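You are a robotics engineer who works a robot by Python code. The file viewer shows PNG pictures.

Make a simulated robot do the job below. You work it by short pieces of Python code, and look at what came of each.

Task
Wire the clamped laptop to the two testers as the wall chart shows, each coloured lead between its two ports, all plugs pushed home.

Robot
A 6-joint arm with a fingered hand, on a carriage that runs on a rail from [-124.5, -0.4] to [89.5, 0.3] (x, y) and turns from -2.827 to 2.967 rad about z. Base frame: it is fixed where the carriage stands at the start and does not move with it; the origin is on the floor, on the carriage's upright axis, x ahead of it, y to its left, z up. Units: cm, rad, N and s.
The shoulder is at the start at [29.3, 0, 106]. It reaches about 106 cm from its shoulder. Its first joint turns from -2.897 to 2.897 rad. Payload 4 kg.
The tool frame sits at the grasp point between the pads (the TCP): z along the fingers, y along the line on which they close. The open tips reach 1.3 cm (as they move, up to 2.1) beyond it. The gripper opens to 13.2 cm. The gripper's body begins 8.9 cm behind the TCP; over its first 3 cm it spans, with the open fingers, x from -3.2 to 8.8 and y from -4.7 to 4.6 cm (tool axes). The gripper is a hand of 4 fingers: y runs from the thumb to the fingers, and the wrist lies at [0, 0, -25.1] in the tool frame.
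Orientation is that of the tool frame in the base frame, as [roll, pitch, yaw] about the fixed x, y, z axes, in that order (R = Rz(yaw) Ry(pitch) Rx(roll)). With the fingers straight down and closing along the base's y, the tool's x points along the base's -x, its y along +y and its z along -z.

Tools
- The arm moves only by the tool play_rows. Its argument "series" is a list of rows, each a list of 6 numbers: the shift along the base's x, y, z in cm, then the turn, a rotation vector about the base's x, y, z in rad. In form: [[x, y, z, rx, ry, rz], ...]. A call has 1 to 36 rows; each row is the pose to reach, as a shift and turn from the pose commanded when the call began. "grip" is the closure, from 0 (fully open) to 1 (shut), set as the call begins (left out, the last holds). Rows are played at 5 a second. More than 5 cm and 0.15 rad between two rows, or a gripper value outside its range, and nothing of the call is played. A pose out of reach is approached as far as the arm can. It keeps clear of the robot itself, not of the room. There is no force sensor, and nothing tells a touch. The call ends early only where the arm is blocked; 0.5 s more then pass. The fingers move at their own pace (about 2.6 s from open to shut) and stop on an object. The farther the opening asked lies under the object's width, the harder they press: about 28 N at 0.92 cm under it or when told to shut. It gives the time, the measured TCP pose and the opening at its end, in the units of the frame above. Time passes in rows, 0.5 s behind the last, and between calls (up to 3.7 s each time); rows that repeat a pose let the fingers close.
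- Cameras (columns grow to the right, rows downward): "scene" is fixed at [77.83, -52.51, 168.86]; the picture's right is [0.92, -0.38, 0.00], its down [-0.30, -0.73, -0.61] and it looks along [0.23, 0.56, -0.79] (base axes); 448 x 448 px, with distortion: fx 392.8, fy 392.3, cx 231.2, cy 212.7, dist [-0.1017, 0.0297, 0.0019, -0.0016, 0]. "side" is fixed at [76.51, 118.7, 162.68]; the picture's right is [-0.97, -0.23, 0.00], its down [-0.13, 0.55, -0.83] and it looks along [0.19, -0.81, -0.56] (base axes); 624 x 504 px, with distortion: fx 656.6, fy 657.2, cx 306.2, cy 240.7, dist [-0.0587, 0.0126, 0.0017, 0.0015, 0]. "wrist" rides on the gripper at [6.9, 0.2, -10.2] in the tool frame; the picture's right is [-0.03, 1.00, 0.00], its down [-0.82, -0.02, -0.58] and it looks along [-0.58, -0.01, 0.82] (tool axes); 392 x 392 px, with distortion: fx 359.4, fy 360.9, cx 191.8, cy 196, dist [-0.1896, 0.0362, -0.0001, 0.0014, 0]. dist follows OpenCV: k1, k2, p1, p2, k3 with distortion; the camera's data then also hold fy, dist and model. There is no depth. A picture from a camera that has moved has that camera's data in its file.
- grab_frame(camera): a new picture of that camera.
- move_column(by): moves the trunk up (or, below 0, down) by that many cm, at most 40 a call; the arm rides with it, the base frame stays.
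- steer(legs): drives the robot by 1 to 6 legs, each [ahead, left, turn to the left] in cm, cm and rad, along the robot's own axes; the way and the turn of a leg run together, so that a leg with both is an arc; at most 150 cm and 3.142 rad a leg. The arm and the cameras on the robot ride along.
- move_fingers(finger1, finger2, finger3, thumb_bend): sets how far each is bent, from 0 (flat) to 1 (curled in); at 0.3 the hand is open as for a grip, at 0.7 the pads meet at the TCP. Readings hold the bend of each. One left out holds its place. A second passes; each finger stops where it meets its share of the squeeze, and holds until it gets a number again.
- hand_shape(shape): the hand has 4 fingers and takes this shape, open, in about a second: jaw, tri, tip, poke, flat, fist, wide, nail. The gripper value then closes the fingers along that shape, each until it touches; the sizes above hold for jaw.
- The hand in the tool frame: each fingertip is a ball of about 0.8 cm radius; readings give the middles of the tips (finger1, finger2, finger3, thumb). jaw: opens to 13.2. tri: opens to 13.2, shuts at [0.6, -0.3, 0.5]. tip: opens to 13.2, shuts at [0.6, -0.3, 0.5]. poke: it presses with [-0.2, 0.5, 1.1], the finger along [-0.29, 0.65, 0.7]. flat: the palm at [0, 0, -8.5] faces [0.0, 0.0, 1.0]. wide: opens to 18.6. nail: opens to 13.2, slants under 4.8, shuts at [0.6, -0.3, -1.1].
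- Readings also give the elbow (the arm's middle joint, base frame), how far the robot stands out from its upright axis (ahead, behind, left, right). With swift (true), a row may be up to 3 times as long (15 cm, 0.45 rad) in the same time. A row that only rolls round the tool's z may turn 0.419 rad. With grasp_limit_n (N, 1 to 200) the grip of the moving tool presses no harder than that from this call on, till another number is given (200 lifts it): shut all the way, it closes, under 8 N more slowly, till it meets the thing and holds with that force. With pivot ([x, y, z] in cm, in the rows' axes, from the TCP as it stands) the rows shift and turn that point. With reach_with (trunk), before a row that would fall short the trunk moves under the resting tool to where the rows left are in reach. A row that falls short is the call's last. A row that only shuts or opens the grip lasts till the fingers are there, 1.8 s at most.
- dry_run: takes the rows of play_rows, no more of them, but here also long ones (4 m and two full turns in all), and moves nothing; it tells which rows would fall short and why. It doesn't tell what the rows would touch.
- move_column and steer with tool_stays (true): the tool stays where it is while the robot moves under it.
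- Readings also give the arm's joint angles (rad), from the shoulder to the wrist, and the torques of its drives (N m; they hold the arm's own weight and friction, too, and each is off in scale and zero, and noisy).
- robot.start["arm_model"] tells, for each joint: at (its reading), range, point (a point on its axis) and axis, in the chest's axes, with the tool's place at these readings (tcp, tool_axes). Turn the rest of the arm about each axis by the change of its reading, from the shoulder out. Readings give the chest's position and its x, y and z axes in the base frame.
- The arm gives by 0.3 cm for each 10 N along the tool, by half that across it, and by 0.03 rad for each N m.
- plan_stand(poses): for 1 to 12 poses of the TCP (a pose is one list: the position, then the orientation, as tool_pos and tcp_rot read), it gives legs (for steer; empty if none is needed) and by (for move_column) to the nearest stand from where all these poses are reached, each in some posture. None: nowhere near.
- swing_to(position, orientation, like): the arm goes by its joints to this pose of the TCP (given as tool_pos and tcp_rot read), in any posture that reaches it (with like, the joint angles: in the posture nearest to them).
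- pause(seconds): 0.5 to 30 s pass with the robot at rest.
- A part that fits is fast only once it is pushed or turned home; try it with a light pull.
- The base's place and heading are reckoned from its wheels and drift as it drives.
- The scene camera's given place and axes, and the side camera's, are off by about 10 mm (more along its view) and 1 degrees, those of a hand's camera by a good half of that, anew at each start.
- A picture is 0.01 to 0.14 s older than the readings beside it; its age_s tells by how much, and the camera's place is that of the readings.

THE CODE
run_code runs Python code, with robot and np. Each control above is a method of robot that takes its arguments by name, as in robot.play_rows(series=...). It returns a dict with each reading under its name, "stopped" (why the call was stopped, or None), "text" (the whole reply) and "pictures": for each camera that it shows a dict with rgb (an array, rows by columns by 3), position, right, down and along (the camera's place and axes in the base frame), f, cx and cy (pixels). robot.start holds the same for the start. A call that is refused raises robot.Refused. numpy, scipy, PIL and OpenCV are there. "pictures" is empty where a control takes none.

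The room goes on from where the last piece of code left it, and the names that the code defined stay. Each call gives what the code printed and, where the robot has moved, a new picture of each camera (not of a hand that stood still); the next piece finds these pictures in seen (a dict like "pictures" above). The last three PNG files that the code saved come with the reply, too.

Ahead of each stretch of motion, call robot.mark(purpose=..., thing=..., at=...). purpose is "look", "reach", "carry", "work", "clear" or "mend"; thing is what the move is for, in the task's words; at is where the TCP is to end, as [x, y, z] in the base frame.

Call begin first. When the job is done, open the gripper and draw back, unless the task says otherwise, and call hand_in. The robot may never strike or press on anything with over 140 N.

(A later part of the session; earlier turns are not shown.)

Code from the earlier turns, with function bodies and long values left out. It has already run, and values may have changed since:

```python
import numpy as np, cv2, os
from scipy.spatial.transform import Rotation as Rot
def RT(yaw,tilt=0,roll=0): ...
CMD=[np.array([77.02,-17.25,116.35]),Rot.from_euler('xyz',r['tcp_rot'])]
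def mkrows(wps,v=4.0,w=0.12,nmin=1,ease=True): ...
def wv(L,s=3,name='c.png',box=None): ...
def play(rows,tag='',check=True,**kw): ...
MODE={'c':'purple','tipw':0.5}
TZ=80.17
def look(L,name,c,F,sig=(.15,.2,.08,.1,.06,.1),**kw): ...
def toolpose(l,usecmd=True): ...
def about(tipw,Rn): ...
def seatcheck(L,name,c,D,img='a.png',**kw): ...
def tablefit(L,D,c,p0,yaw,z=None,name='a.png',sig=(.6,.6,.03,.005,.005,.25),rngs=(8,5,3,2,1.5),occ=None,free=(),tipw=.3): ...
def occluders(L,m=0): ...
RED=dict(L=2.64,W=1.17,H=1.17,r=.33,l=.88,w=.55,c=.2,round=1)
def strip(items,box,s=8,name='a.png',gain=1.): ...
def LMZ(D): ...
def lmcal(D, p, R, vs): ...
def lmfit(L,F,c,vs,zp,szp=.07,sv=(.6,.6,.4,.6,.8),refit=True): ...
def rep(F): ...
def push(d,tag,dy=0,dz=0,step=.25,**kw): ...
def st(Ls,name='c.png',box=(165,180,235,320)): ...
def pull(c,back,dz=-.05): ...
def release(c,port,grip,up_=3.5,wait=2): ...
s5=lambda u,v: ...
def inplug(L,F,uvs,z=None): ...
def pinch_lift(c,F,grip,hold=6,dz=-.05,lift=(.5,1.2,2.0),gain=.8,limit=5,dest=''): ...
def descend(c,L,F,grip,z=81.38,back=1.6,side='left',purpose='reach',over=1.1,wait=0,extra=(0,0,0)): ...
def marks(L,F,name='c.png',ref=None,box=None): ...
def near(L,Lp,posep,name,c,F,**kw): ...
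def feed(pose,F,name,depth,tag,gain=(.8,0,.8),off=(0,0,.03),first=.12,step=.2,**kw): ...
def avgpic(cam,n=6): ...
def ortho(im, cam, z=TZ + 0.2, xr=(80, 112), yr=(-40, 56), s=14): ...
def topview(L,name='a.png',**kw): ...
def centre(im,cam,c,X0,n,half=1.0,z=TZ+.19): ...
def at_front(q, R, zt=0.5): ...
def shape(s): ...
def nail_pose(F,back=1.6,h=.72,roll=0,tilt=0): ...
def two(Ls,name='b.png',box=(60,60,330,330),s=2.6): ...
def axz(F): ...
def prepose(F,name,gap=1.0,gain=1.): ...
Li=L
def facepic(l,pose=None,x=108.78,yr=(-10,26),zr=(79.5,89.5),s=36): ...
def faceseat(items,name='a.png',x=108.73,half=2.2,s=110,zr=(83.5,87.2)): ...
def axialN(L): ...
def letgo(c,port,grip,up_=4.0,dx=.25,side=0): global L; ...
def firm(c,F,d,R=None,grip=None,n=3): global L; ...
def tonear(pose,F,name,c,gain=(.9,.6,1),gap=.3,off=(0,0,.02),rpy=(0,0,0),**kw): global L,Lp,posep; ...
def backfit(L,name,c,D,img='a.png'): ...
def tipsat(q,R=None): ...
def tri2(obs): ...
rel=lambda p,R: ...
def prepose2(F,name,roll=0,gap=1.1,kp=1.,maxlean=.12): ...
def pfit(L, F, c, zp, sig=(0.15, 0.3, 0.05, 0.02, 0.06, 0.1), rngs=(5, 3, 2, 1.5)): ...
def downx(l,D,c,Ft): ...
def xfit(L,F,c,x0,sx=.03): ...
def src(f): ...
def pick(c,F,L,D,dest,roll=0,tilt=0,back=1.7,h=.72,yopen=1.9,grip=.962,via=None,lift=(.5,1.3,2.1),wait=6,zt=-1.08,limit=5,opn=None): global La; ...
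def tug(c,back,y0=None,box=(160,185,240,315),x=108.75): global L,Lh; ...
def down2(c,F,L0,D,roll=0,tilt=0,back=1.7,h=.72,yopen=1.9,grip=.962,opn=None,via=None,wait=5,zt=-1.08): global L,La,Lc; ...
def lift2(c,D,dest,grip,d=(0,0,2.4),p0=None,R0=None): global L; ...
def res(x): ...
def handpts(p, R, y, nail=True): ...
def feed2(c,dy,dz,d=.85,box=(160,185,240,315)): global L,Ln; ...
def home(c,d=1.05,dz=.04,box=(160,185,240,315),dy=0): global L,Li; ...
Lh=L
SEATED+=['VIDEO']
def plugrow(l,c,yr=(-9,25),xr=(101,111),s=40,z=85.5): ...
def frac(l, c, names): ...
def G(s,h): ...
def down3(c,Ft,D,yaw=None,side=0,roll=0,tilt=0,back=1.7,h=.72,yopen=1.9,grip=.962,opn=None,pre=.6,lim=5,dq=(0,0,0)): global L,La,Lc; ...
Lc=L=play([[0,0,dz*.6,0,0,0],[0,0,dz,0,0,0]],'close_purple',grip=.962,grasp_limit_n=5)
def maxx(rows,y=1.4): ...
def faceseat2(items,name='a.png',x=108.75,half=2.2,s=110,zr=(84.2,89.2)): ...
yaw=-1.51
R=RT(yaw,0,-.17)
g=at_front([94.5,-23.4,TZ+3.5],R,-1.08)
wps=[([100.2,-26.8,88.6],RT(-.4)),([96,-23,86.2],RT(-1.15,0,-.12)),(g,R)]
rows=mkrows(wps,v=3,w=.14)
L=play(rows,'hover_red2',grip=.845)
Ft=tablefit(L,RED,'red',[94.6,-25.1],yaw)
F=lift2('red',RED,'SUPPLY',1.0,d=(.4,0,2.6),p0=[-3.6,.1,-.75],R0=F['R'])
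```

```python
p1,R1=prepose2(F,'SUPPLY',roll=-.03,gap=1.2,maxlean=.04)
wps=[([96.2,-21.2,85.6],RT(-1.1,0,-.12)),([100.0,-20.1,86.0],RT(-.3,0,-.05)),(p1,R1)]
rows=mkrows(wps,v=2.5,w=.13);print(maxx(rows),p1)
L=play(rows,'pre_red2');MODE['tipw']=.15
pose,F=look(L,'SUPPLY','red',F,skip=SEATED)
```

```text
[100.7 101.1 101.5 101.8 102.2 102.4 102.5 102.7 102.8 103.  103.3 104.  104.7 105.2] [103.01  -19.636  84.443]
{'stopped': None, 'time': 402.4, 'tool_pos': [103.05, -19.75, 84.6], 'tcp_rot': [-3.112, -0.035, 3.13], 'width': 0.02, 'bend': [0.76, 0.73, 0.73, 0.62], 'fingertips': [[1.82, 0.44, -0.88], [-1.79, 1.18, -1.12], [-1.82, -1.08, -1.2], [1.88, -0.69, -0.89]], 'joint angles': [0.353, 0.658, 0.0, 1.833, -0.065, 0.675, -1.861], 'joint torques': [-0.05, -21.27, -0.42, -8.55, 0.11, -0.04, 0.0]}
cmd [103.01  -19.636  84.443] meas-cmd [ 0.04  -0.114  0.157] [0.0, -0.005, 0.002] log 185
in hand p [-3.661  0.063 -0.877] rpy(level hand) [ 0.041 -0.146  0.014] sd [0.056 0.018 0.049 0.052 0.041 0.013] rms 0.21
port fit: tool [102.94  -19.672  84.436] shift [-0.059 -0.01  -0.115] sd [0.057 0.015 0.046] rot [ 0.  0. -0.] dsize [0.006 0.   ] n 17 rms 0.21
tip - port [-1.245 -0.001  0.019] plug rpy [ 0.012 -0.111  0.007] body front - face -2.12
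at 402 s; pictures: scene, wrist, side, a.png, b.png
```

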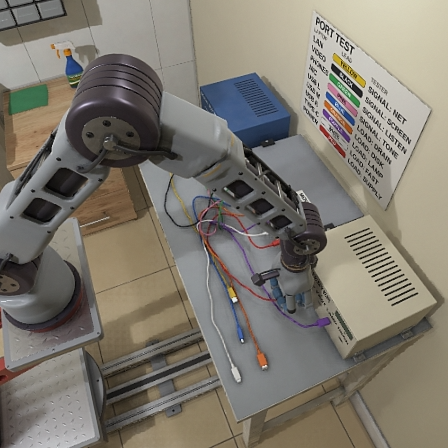

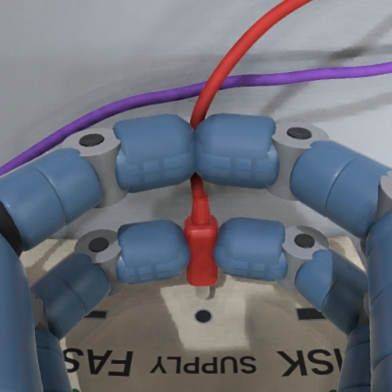

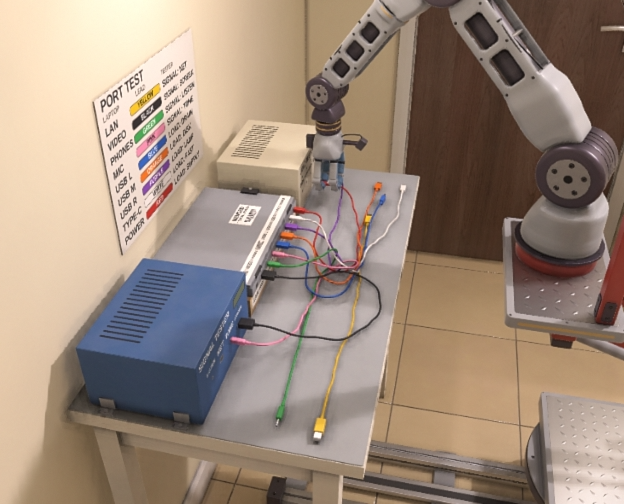

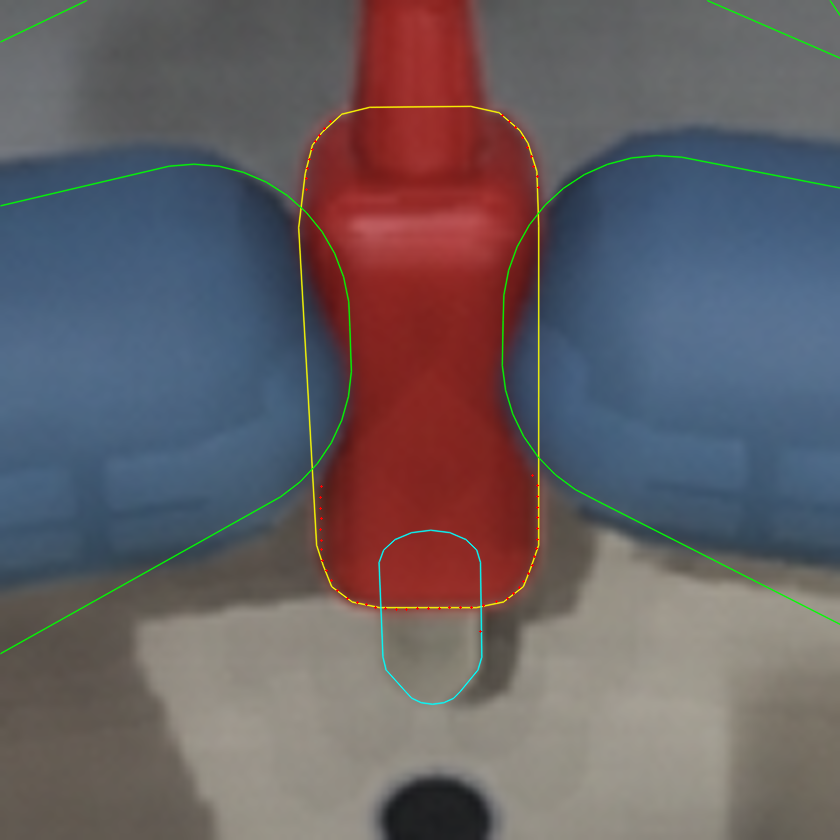

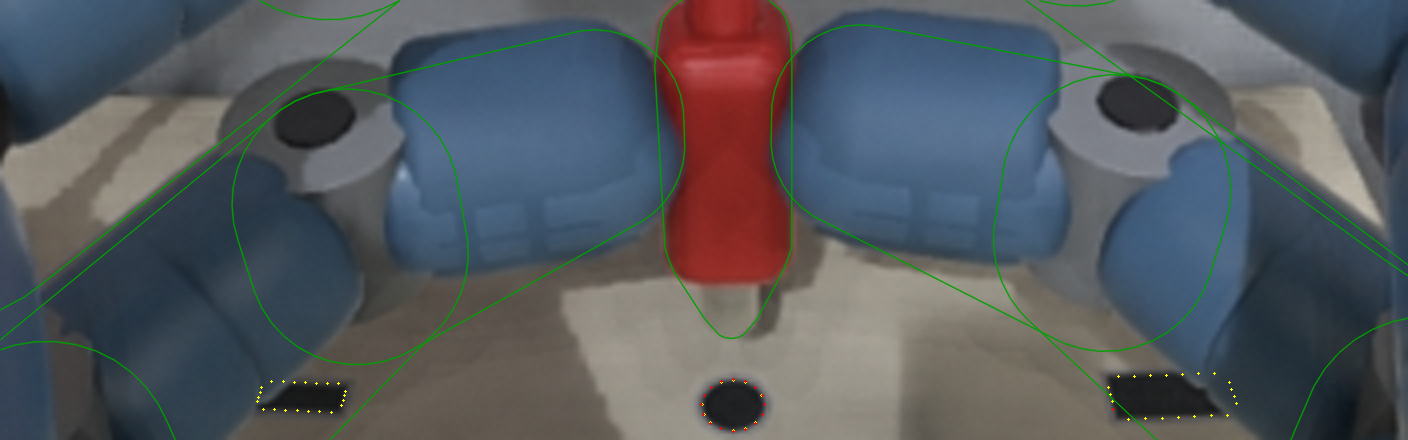

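```python
pose,F=tonear(pose,F,'SUPPLY','red',gain=(0,.58,1),gap=.3,off=(0,0,.02),skip=SEATED)
```

```text
{'stopped': None, 'time': 403.3, 'tool_pos': [103.93, -19.49, 84.61], 'tcp_rot': [-3.115, -0.102, 3.118], 'width': 0.02, 'bend': [0.76, 0.73, 0.73, 0.62], 'fingertips': [[1.82, 0.44, -0.88], [-1.79, 1.18, -1.12], [-1.82, -1.08, -1.2], [1.88, -0.69, -0.89]], 'joint angles': [0.339, 0.696, 0.0, 1.747, -0.077, 0.791, -1.833], 'joint torques': [-0.07, -22.34, -0.08, -10.17, -0.02, 0.01, 0.05]}
cmd [103.911 -19.602  84.738] meas-cmd [ 0.019  0.112 -0.128] [0.004, -0.002, -0.003] log 186
in hand p [-3.661  0.059 -0.874] rpy(level hand) [ 0.036 -0.148  0.012] sd [0.021 0.021 0.021 0.056 0.018 0.015] rms 0.20
pic move [0.779 0.098 0.322] [ 0.001  0.086 -0.019] | read move [0.856 0.158 0.168] [ 0.006  0.068 -0.011] n 2083 rms 0.97
tip - port [-0.411  0.005 -0.055] plug rpy [ 0.007 -0.026 -0.014] body front - face -1.29
port fit: tool [103.8   -19.596  84.648] shift [-0.054 -0.092 -0.071] sd [0.071 0.014 0.068] rot [ 0.  0. -0.] dsize [0.003 0.   ] n 13 rms 0.19
tip - port [-0.338  0.015 -0.084] plug rpy [ 0.012 -0.044 -0.007] body front - face -1.22
model marks [196.883 222.831 286.17  300.352 215.158]
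at 403 s; pictures: scene, wrist, side, a.png, b.png, c.png
```

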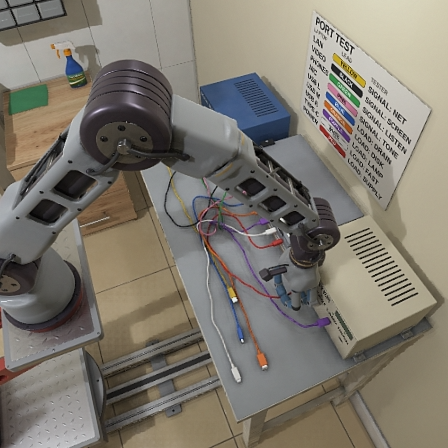

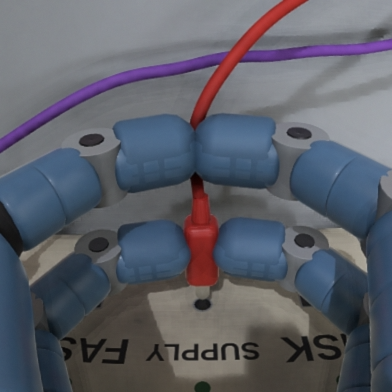

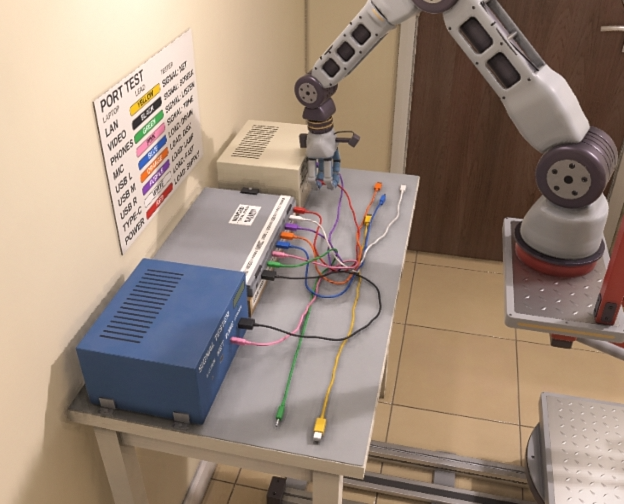

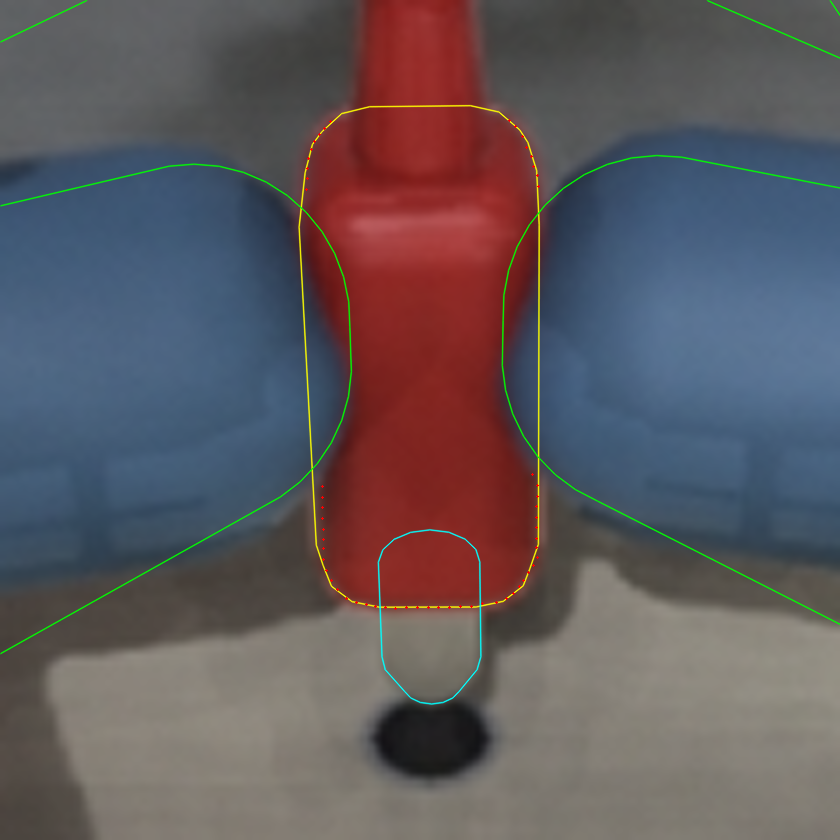

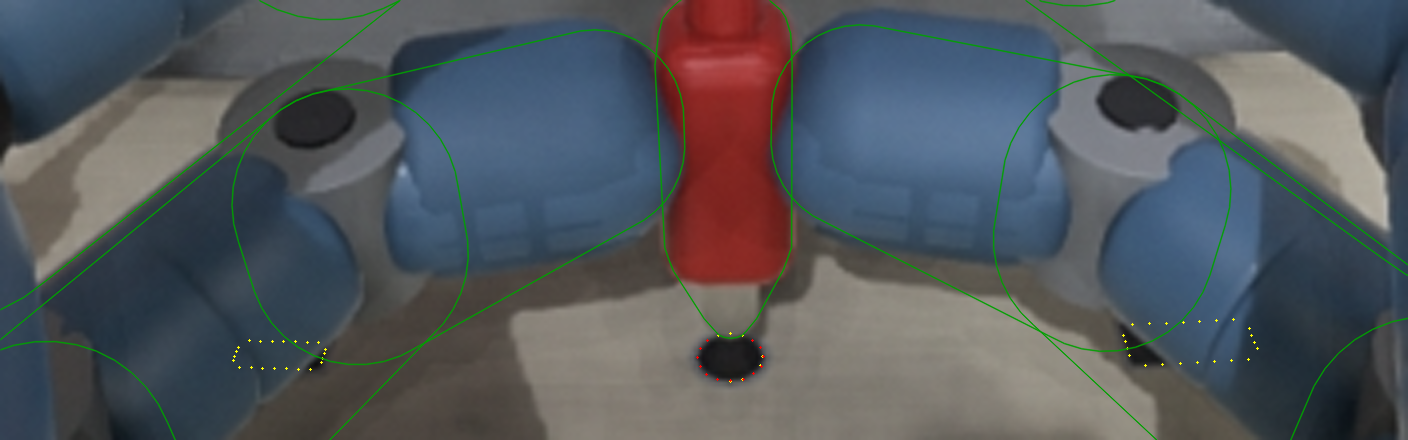

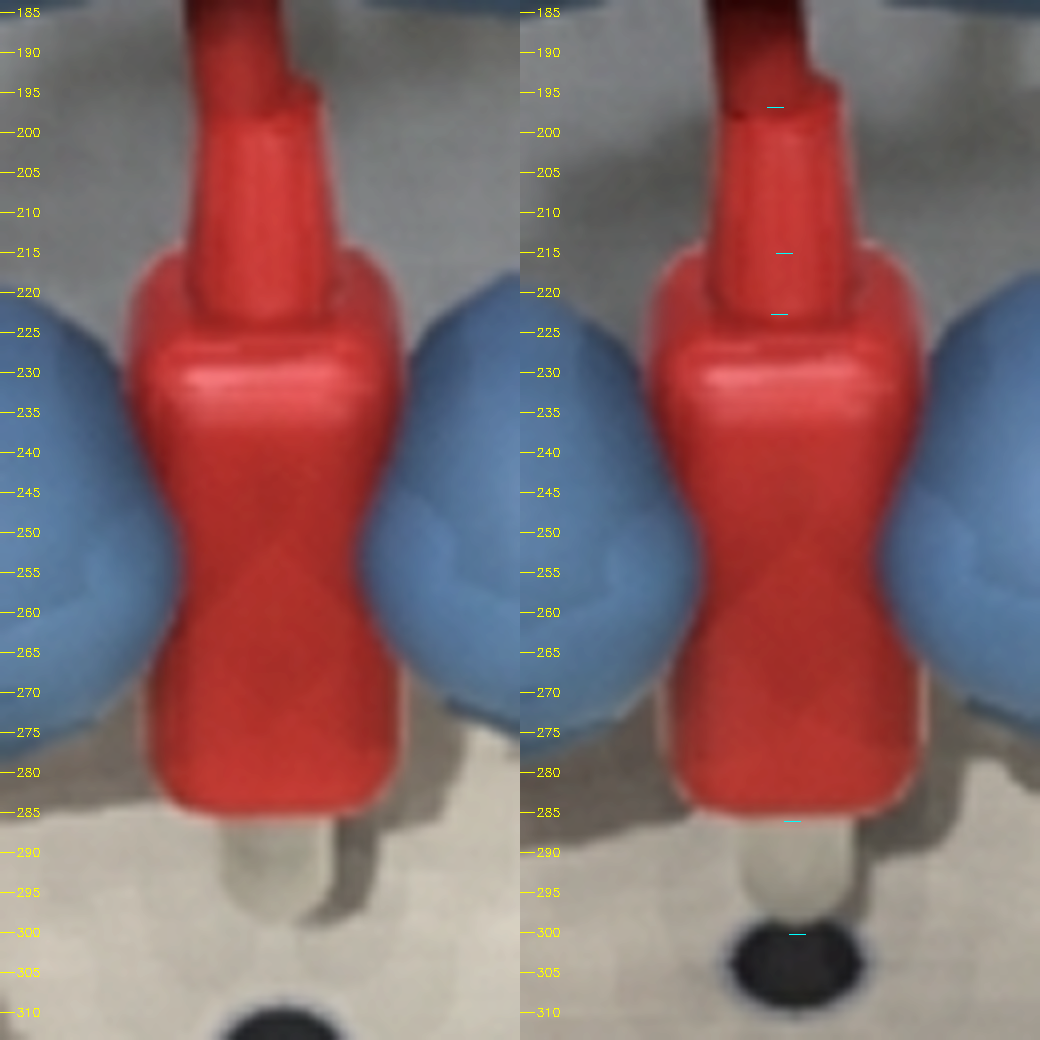

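```python
feed2('red2',-.01,.13,d=.7,box=(160,185,240,325))
```

```text
{'stopped': None, 'time': 404.5, 'tool_pos': [104.4, -19.54, 84.93], 'tcp_rot': [-3.115, -0.102, 3.118], 'width': 0.02, 'bend': [0.76, 0.73, 0.73, 0.62], 'fingertips': [[1.82, 0.44, -0.88], [-1.79, 1.18, -1.12], [-1.77, -1.18, -1.09], [1.88, -0.69, -0.89]], 'joint angles': [0.335, 0.703, 0.0, 1.726, -0.077, 0.805, -1.831], 'joint torques': [-0.23, -23.03, -0.41, -13.0, -0.13, -0.44, 0.06]}
cmd [104.611 -19.612  84.888] meas-cmd [-0.211  0.072  0.042] [0.004, -0.002, -0.003] log 187
moved [ 0.553 -0.047  0.204] N 1.71875
at 405 s; pictures: scene, wrist, side, c.png
```

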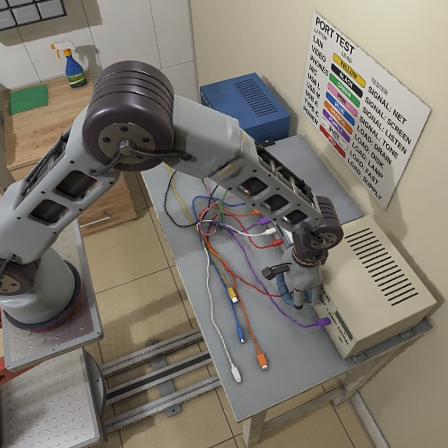

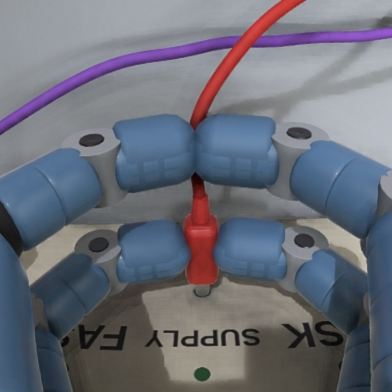

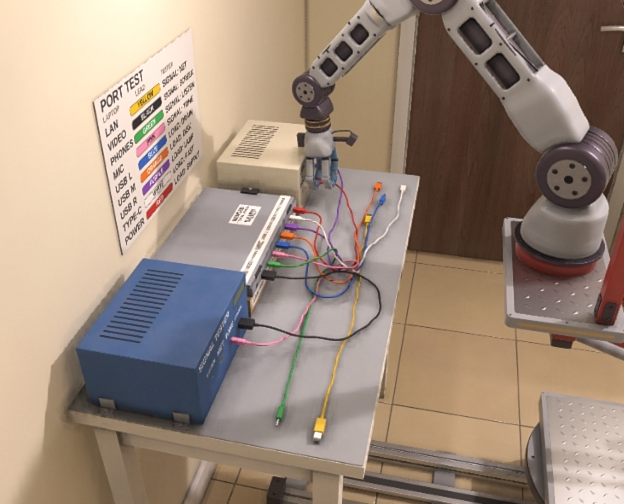

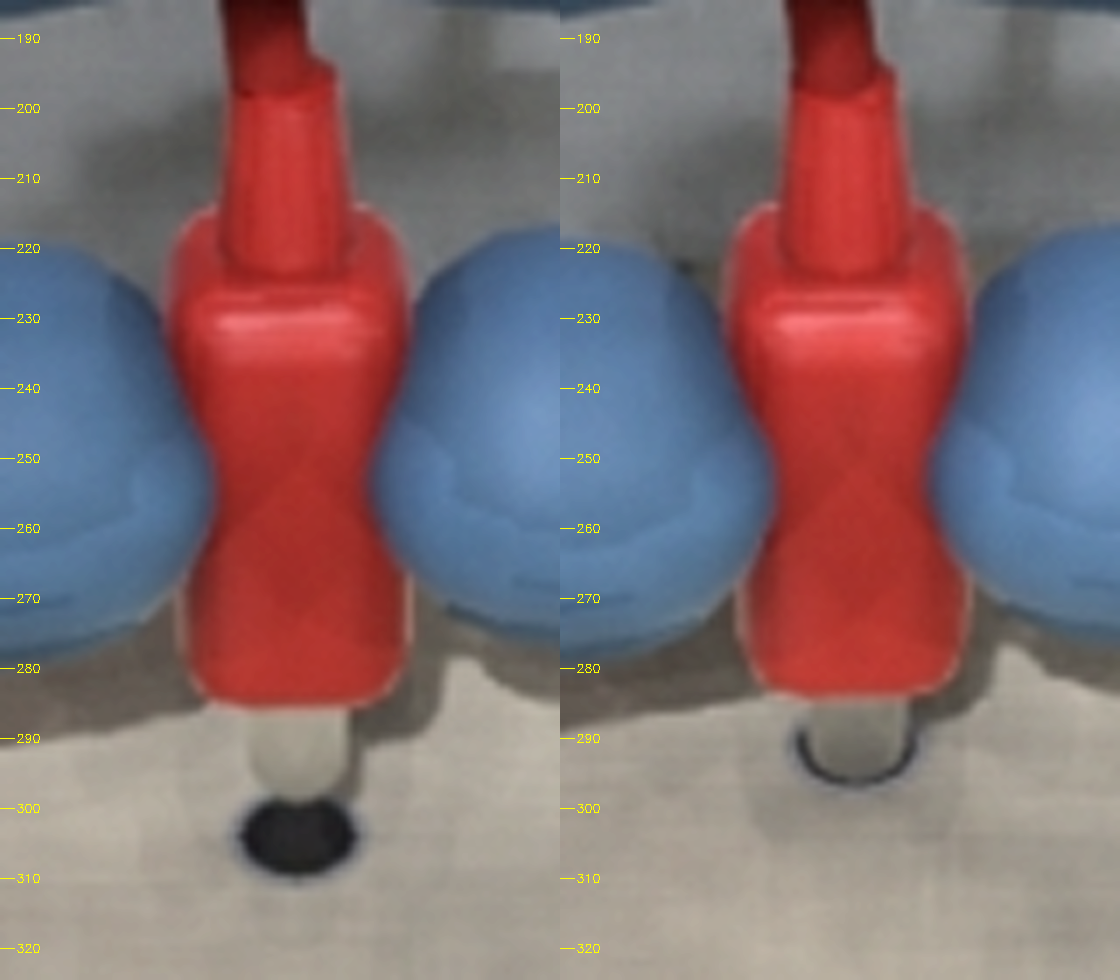

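```python
def home_un(c,d,dlean,pinch,dy=0,dz=0,box=(160,185,240,325),n=5):
    global L,Li
    Li=L;a=CMD[1].apply(pinch);rows=[]
    for k in range(1,n+1):
        f=k/n;dR=Rot.from_rotvec([0,-dlean*f,0]);rows.append(list(np.array([d,dy,dz])*f+a-dR.apply(a))+[0,-dlean*f,0])
    L=play(rows,'home_'+c);st([Li,L],box=box);print('moved',toolpose(L)[0]-toolpose(Li)[0],'N',axialN(L))
home_un('red2',1.08,.055,[-1.8,0,-.67],dy=-.04,dz=0.0)
faceseat2([(185,-19.62),(187,-19.62),(L,-19.62)])
```

```text
{'stopped': None, 'time': 405.8, 'tool_pos': [105.13, -19.6, 84.72], 'tcp_rot': [-3.113, -0.059, 3.12], 'width': 0.02, 'bend': [0.76, 0.73, 0.73, 0.62], 'fingertips': [[1.82, 0.44, -0.88], [-1.79, 1.18, -1.12], [-1.77, -1.18, -1.09], [1.88, -0.69, -0.89]], 'joint angles': [0.335, 0.7, 0.0, 1.738, -0.066, 0.75, -1.836], 'joint torques': [-2.96, -24.82, -0.11, -18.76, 0.58, -2.28, 0.02]}
cmd [105.72  -19.652  84.786] meas-cmd [-0.59   0.052 -0.066] [0.002, 0.01, -0.001] log 188
moved [ 0.814 -0.017 -0.212] N 8.906249999999998
at 406 s; pictures: scene, wrist, side, c.png, a.png
```

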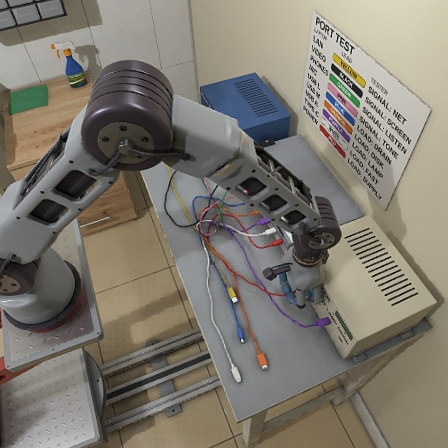

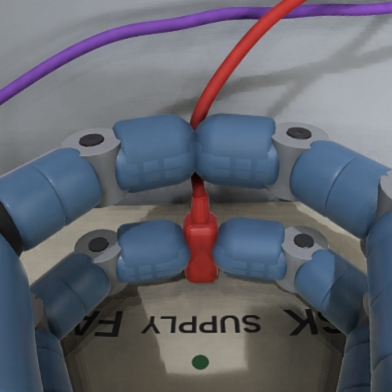

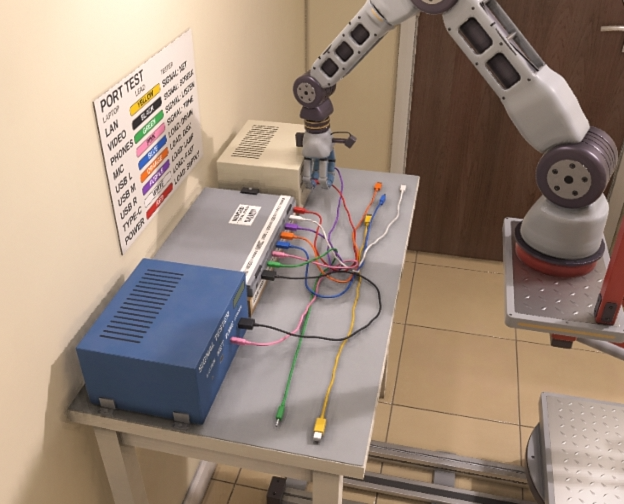

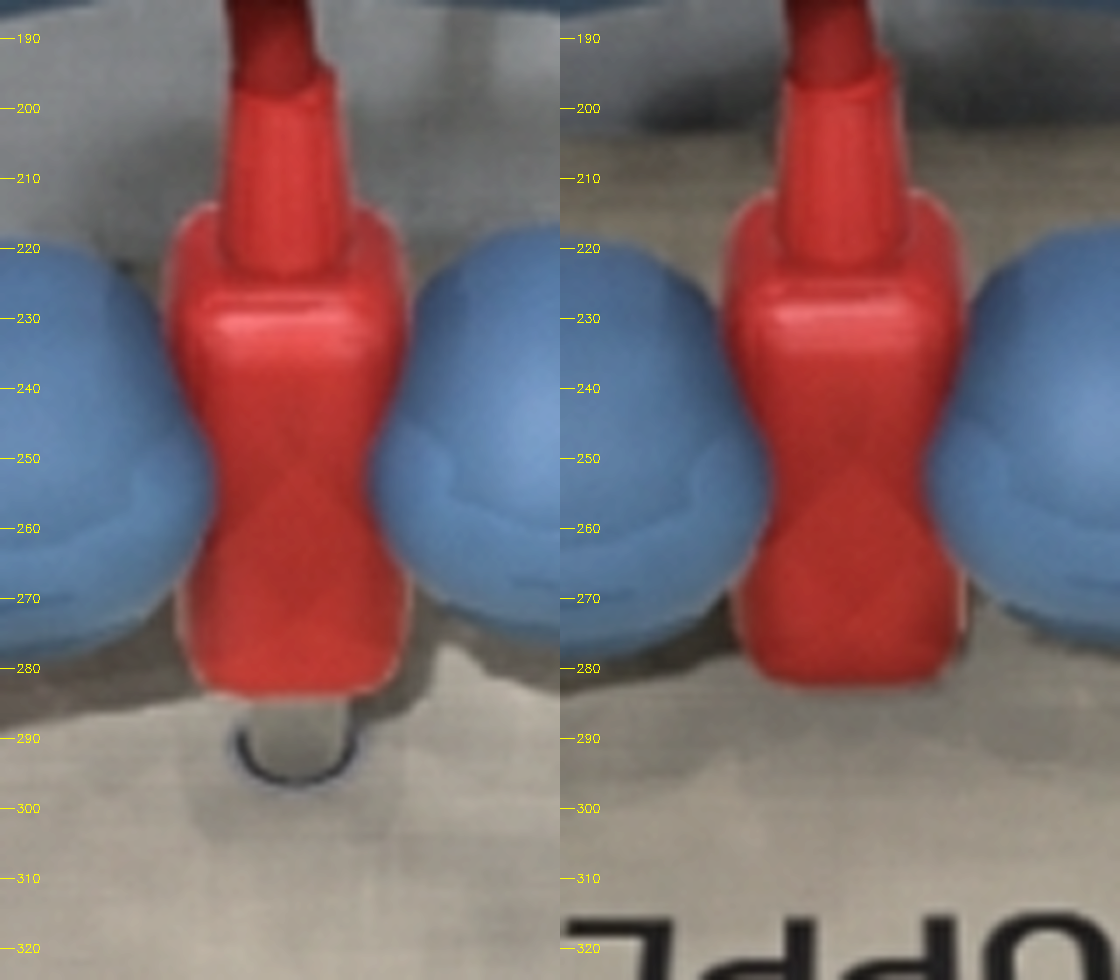

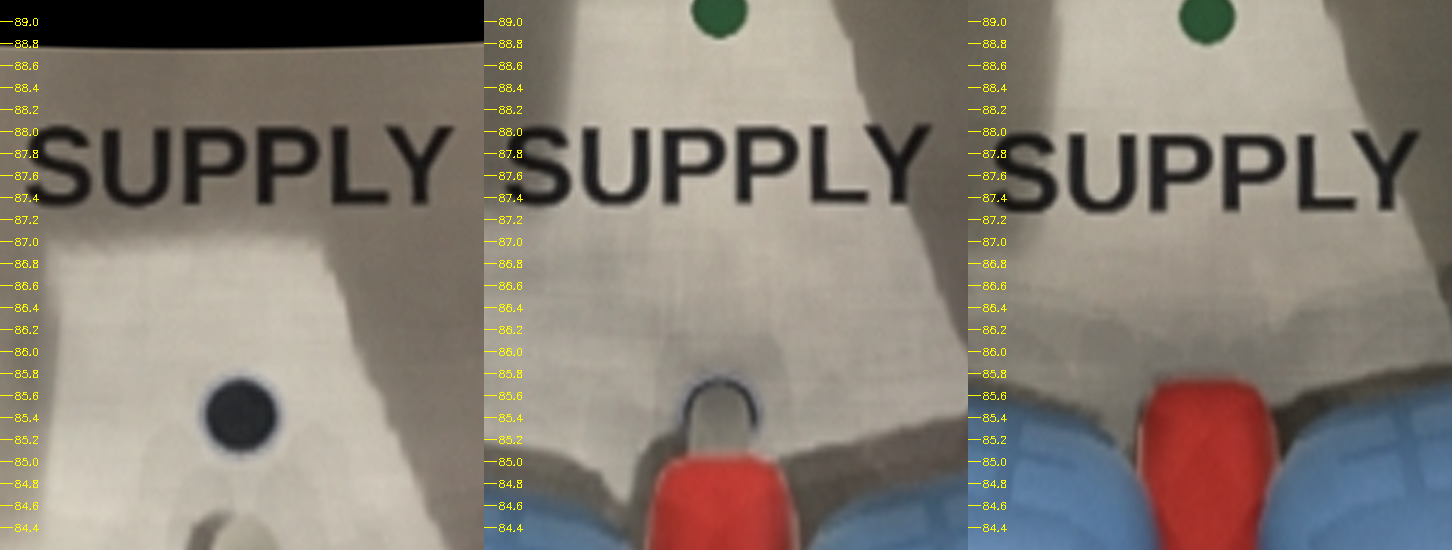

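```python
tug('red',.84,box=(160,185,240,325));faceseat2([(Lh,-19.62),(L,-19.62)])
```

```text
{'stopped': None, 'time': 406.8, 'tool_pos': [105.13, -19.59, 84.89], 'tcp_rot': [-3.116, -0.045, 3.12], 'width': 0.02, 'bend': [0.76, 0.73, 0.73, 0.62], 'fingertips': [[1.82, 0.44, -0.88], [-1.79, 1.18, -1.12], [-1.77, -1.18, -1.09], [1.88, -0.69, -0.89]], 'joint angles': [0.339, 0.689, 0.0, 1.754, -0.058, 0.733, -1.847], 'joint torques': [1.12, -21.85, 0.0, -5.96, -0.34, 1.56, 0.04]}
cmd [104.88  -19.652  84.786] meas-cmd [0.25  0.062 0.104] [0.004, -0.004, -0.001] log 189
N -6.09375
at 407 s; pictures: scene, wrist, side, c.png, a.png
```

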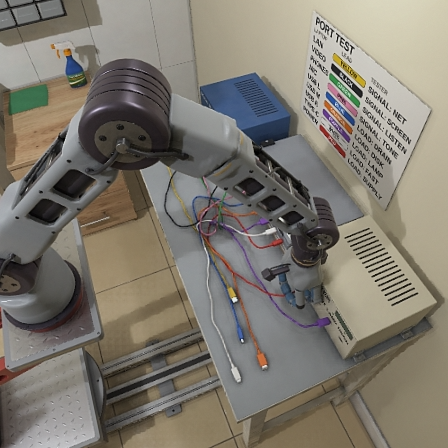

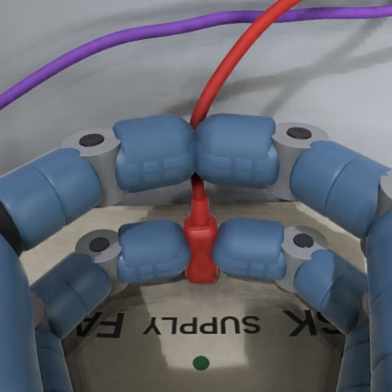

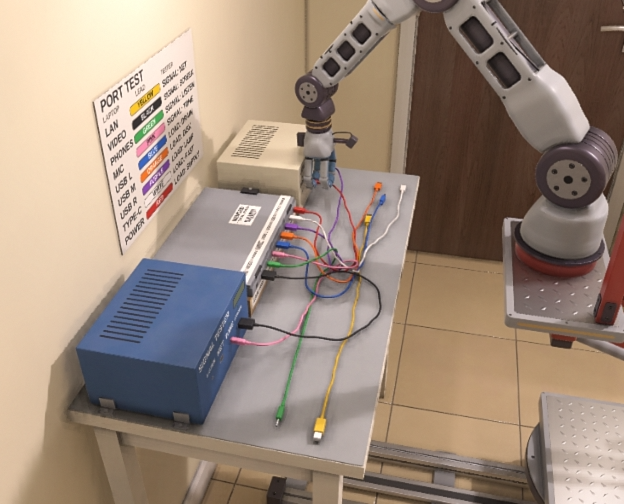

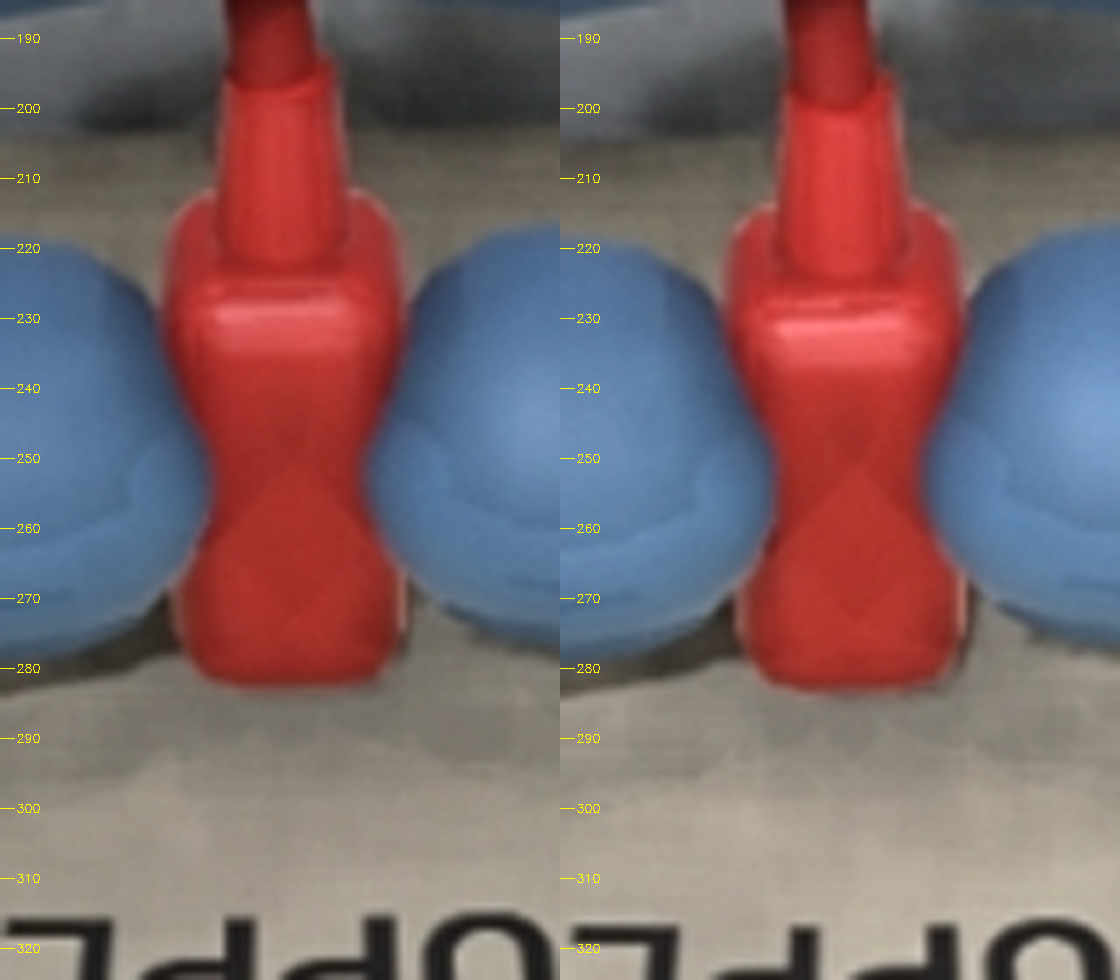

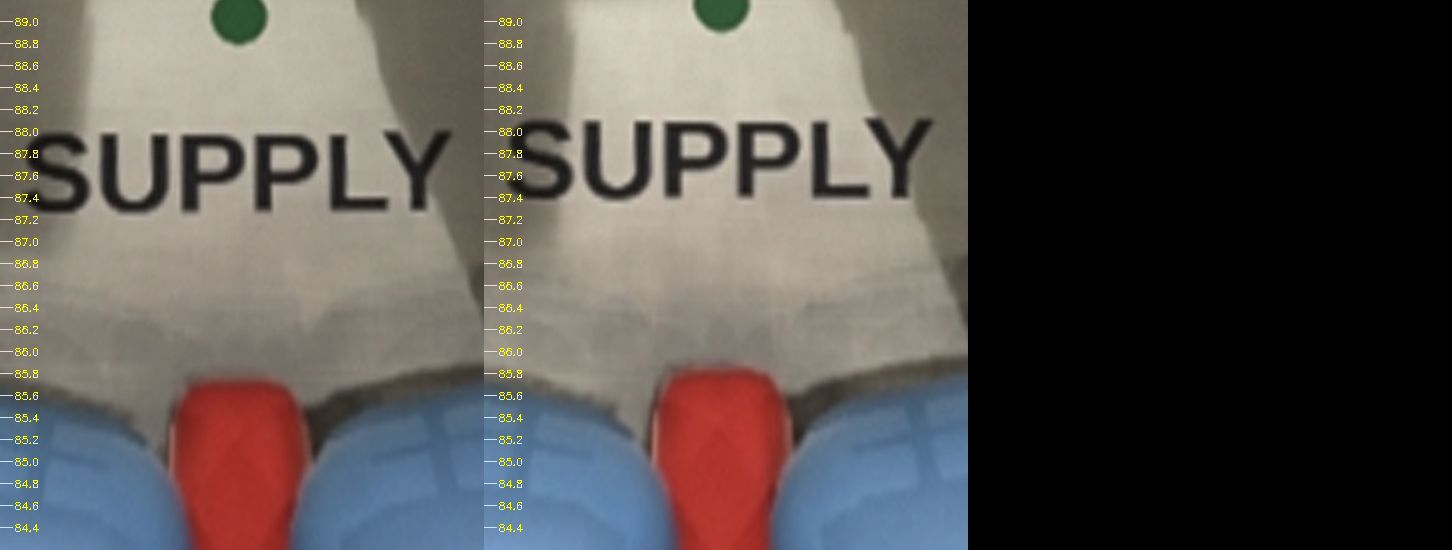

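```python
letgo('red','SUPPLY',.85,up_=4.0,dx=.22);SEATED.append('SUPPLY');faceseat2([(L,-19.62)]);topview(L,'b.png',s=40,yr=(-36,0),xr=(83,104))
```

```text
{'stopped': None, 'time': 408.7, 'tool_pos': [103.53, -19.69, 88.63], 'tcp_rot': [-3.119, -0.044, 3.12], 'width': 2.1, 'bend': [0.7, 0.7, 0.7, 0.54], 'fingertips': [[1.76, 1.82, -1.05], [-1.85, 1.81, -1.13], [-1.76, -1.89, -1.1], [1.85, -1.81, -1.15]], 'joint angles': [0.349, 0.602, 0.0, 1.789, -0.054, 0.784, -1.862], 'joint torques': [-0.3, -20.83, -0.11, -10.78, 0.02, 0.09, 0.03]}
cmd [103.68  -19.652  88.786] meas-cmd [-0.15  -0.038 -0.156] [0.007, -0.005, -0.001] log 190
at 409 s; pictures: scene, wrist, side, c.png, a.png, b.png
```

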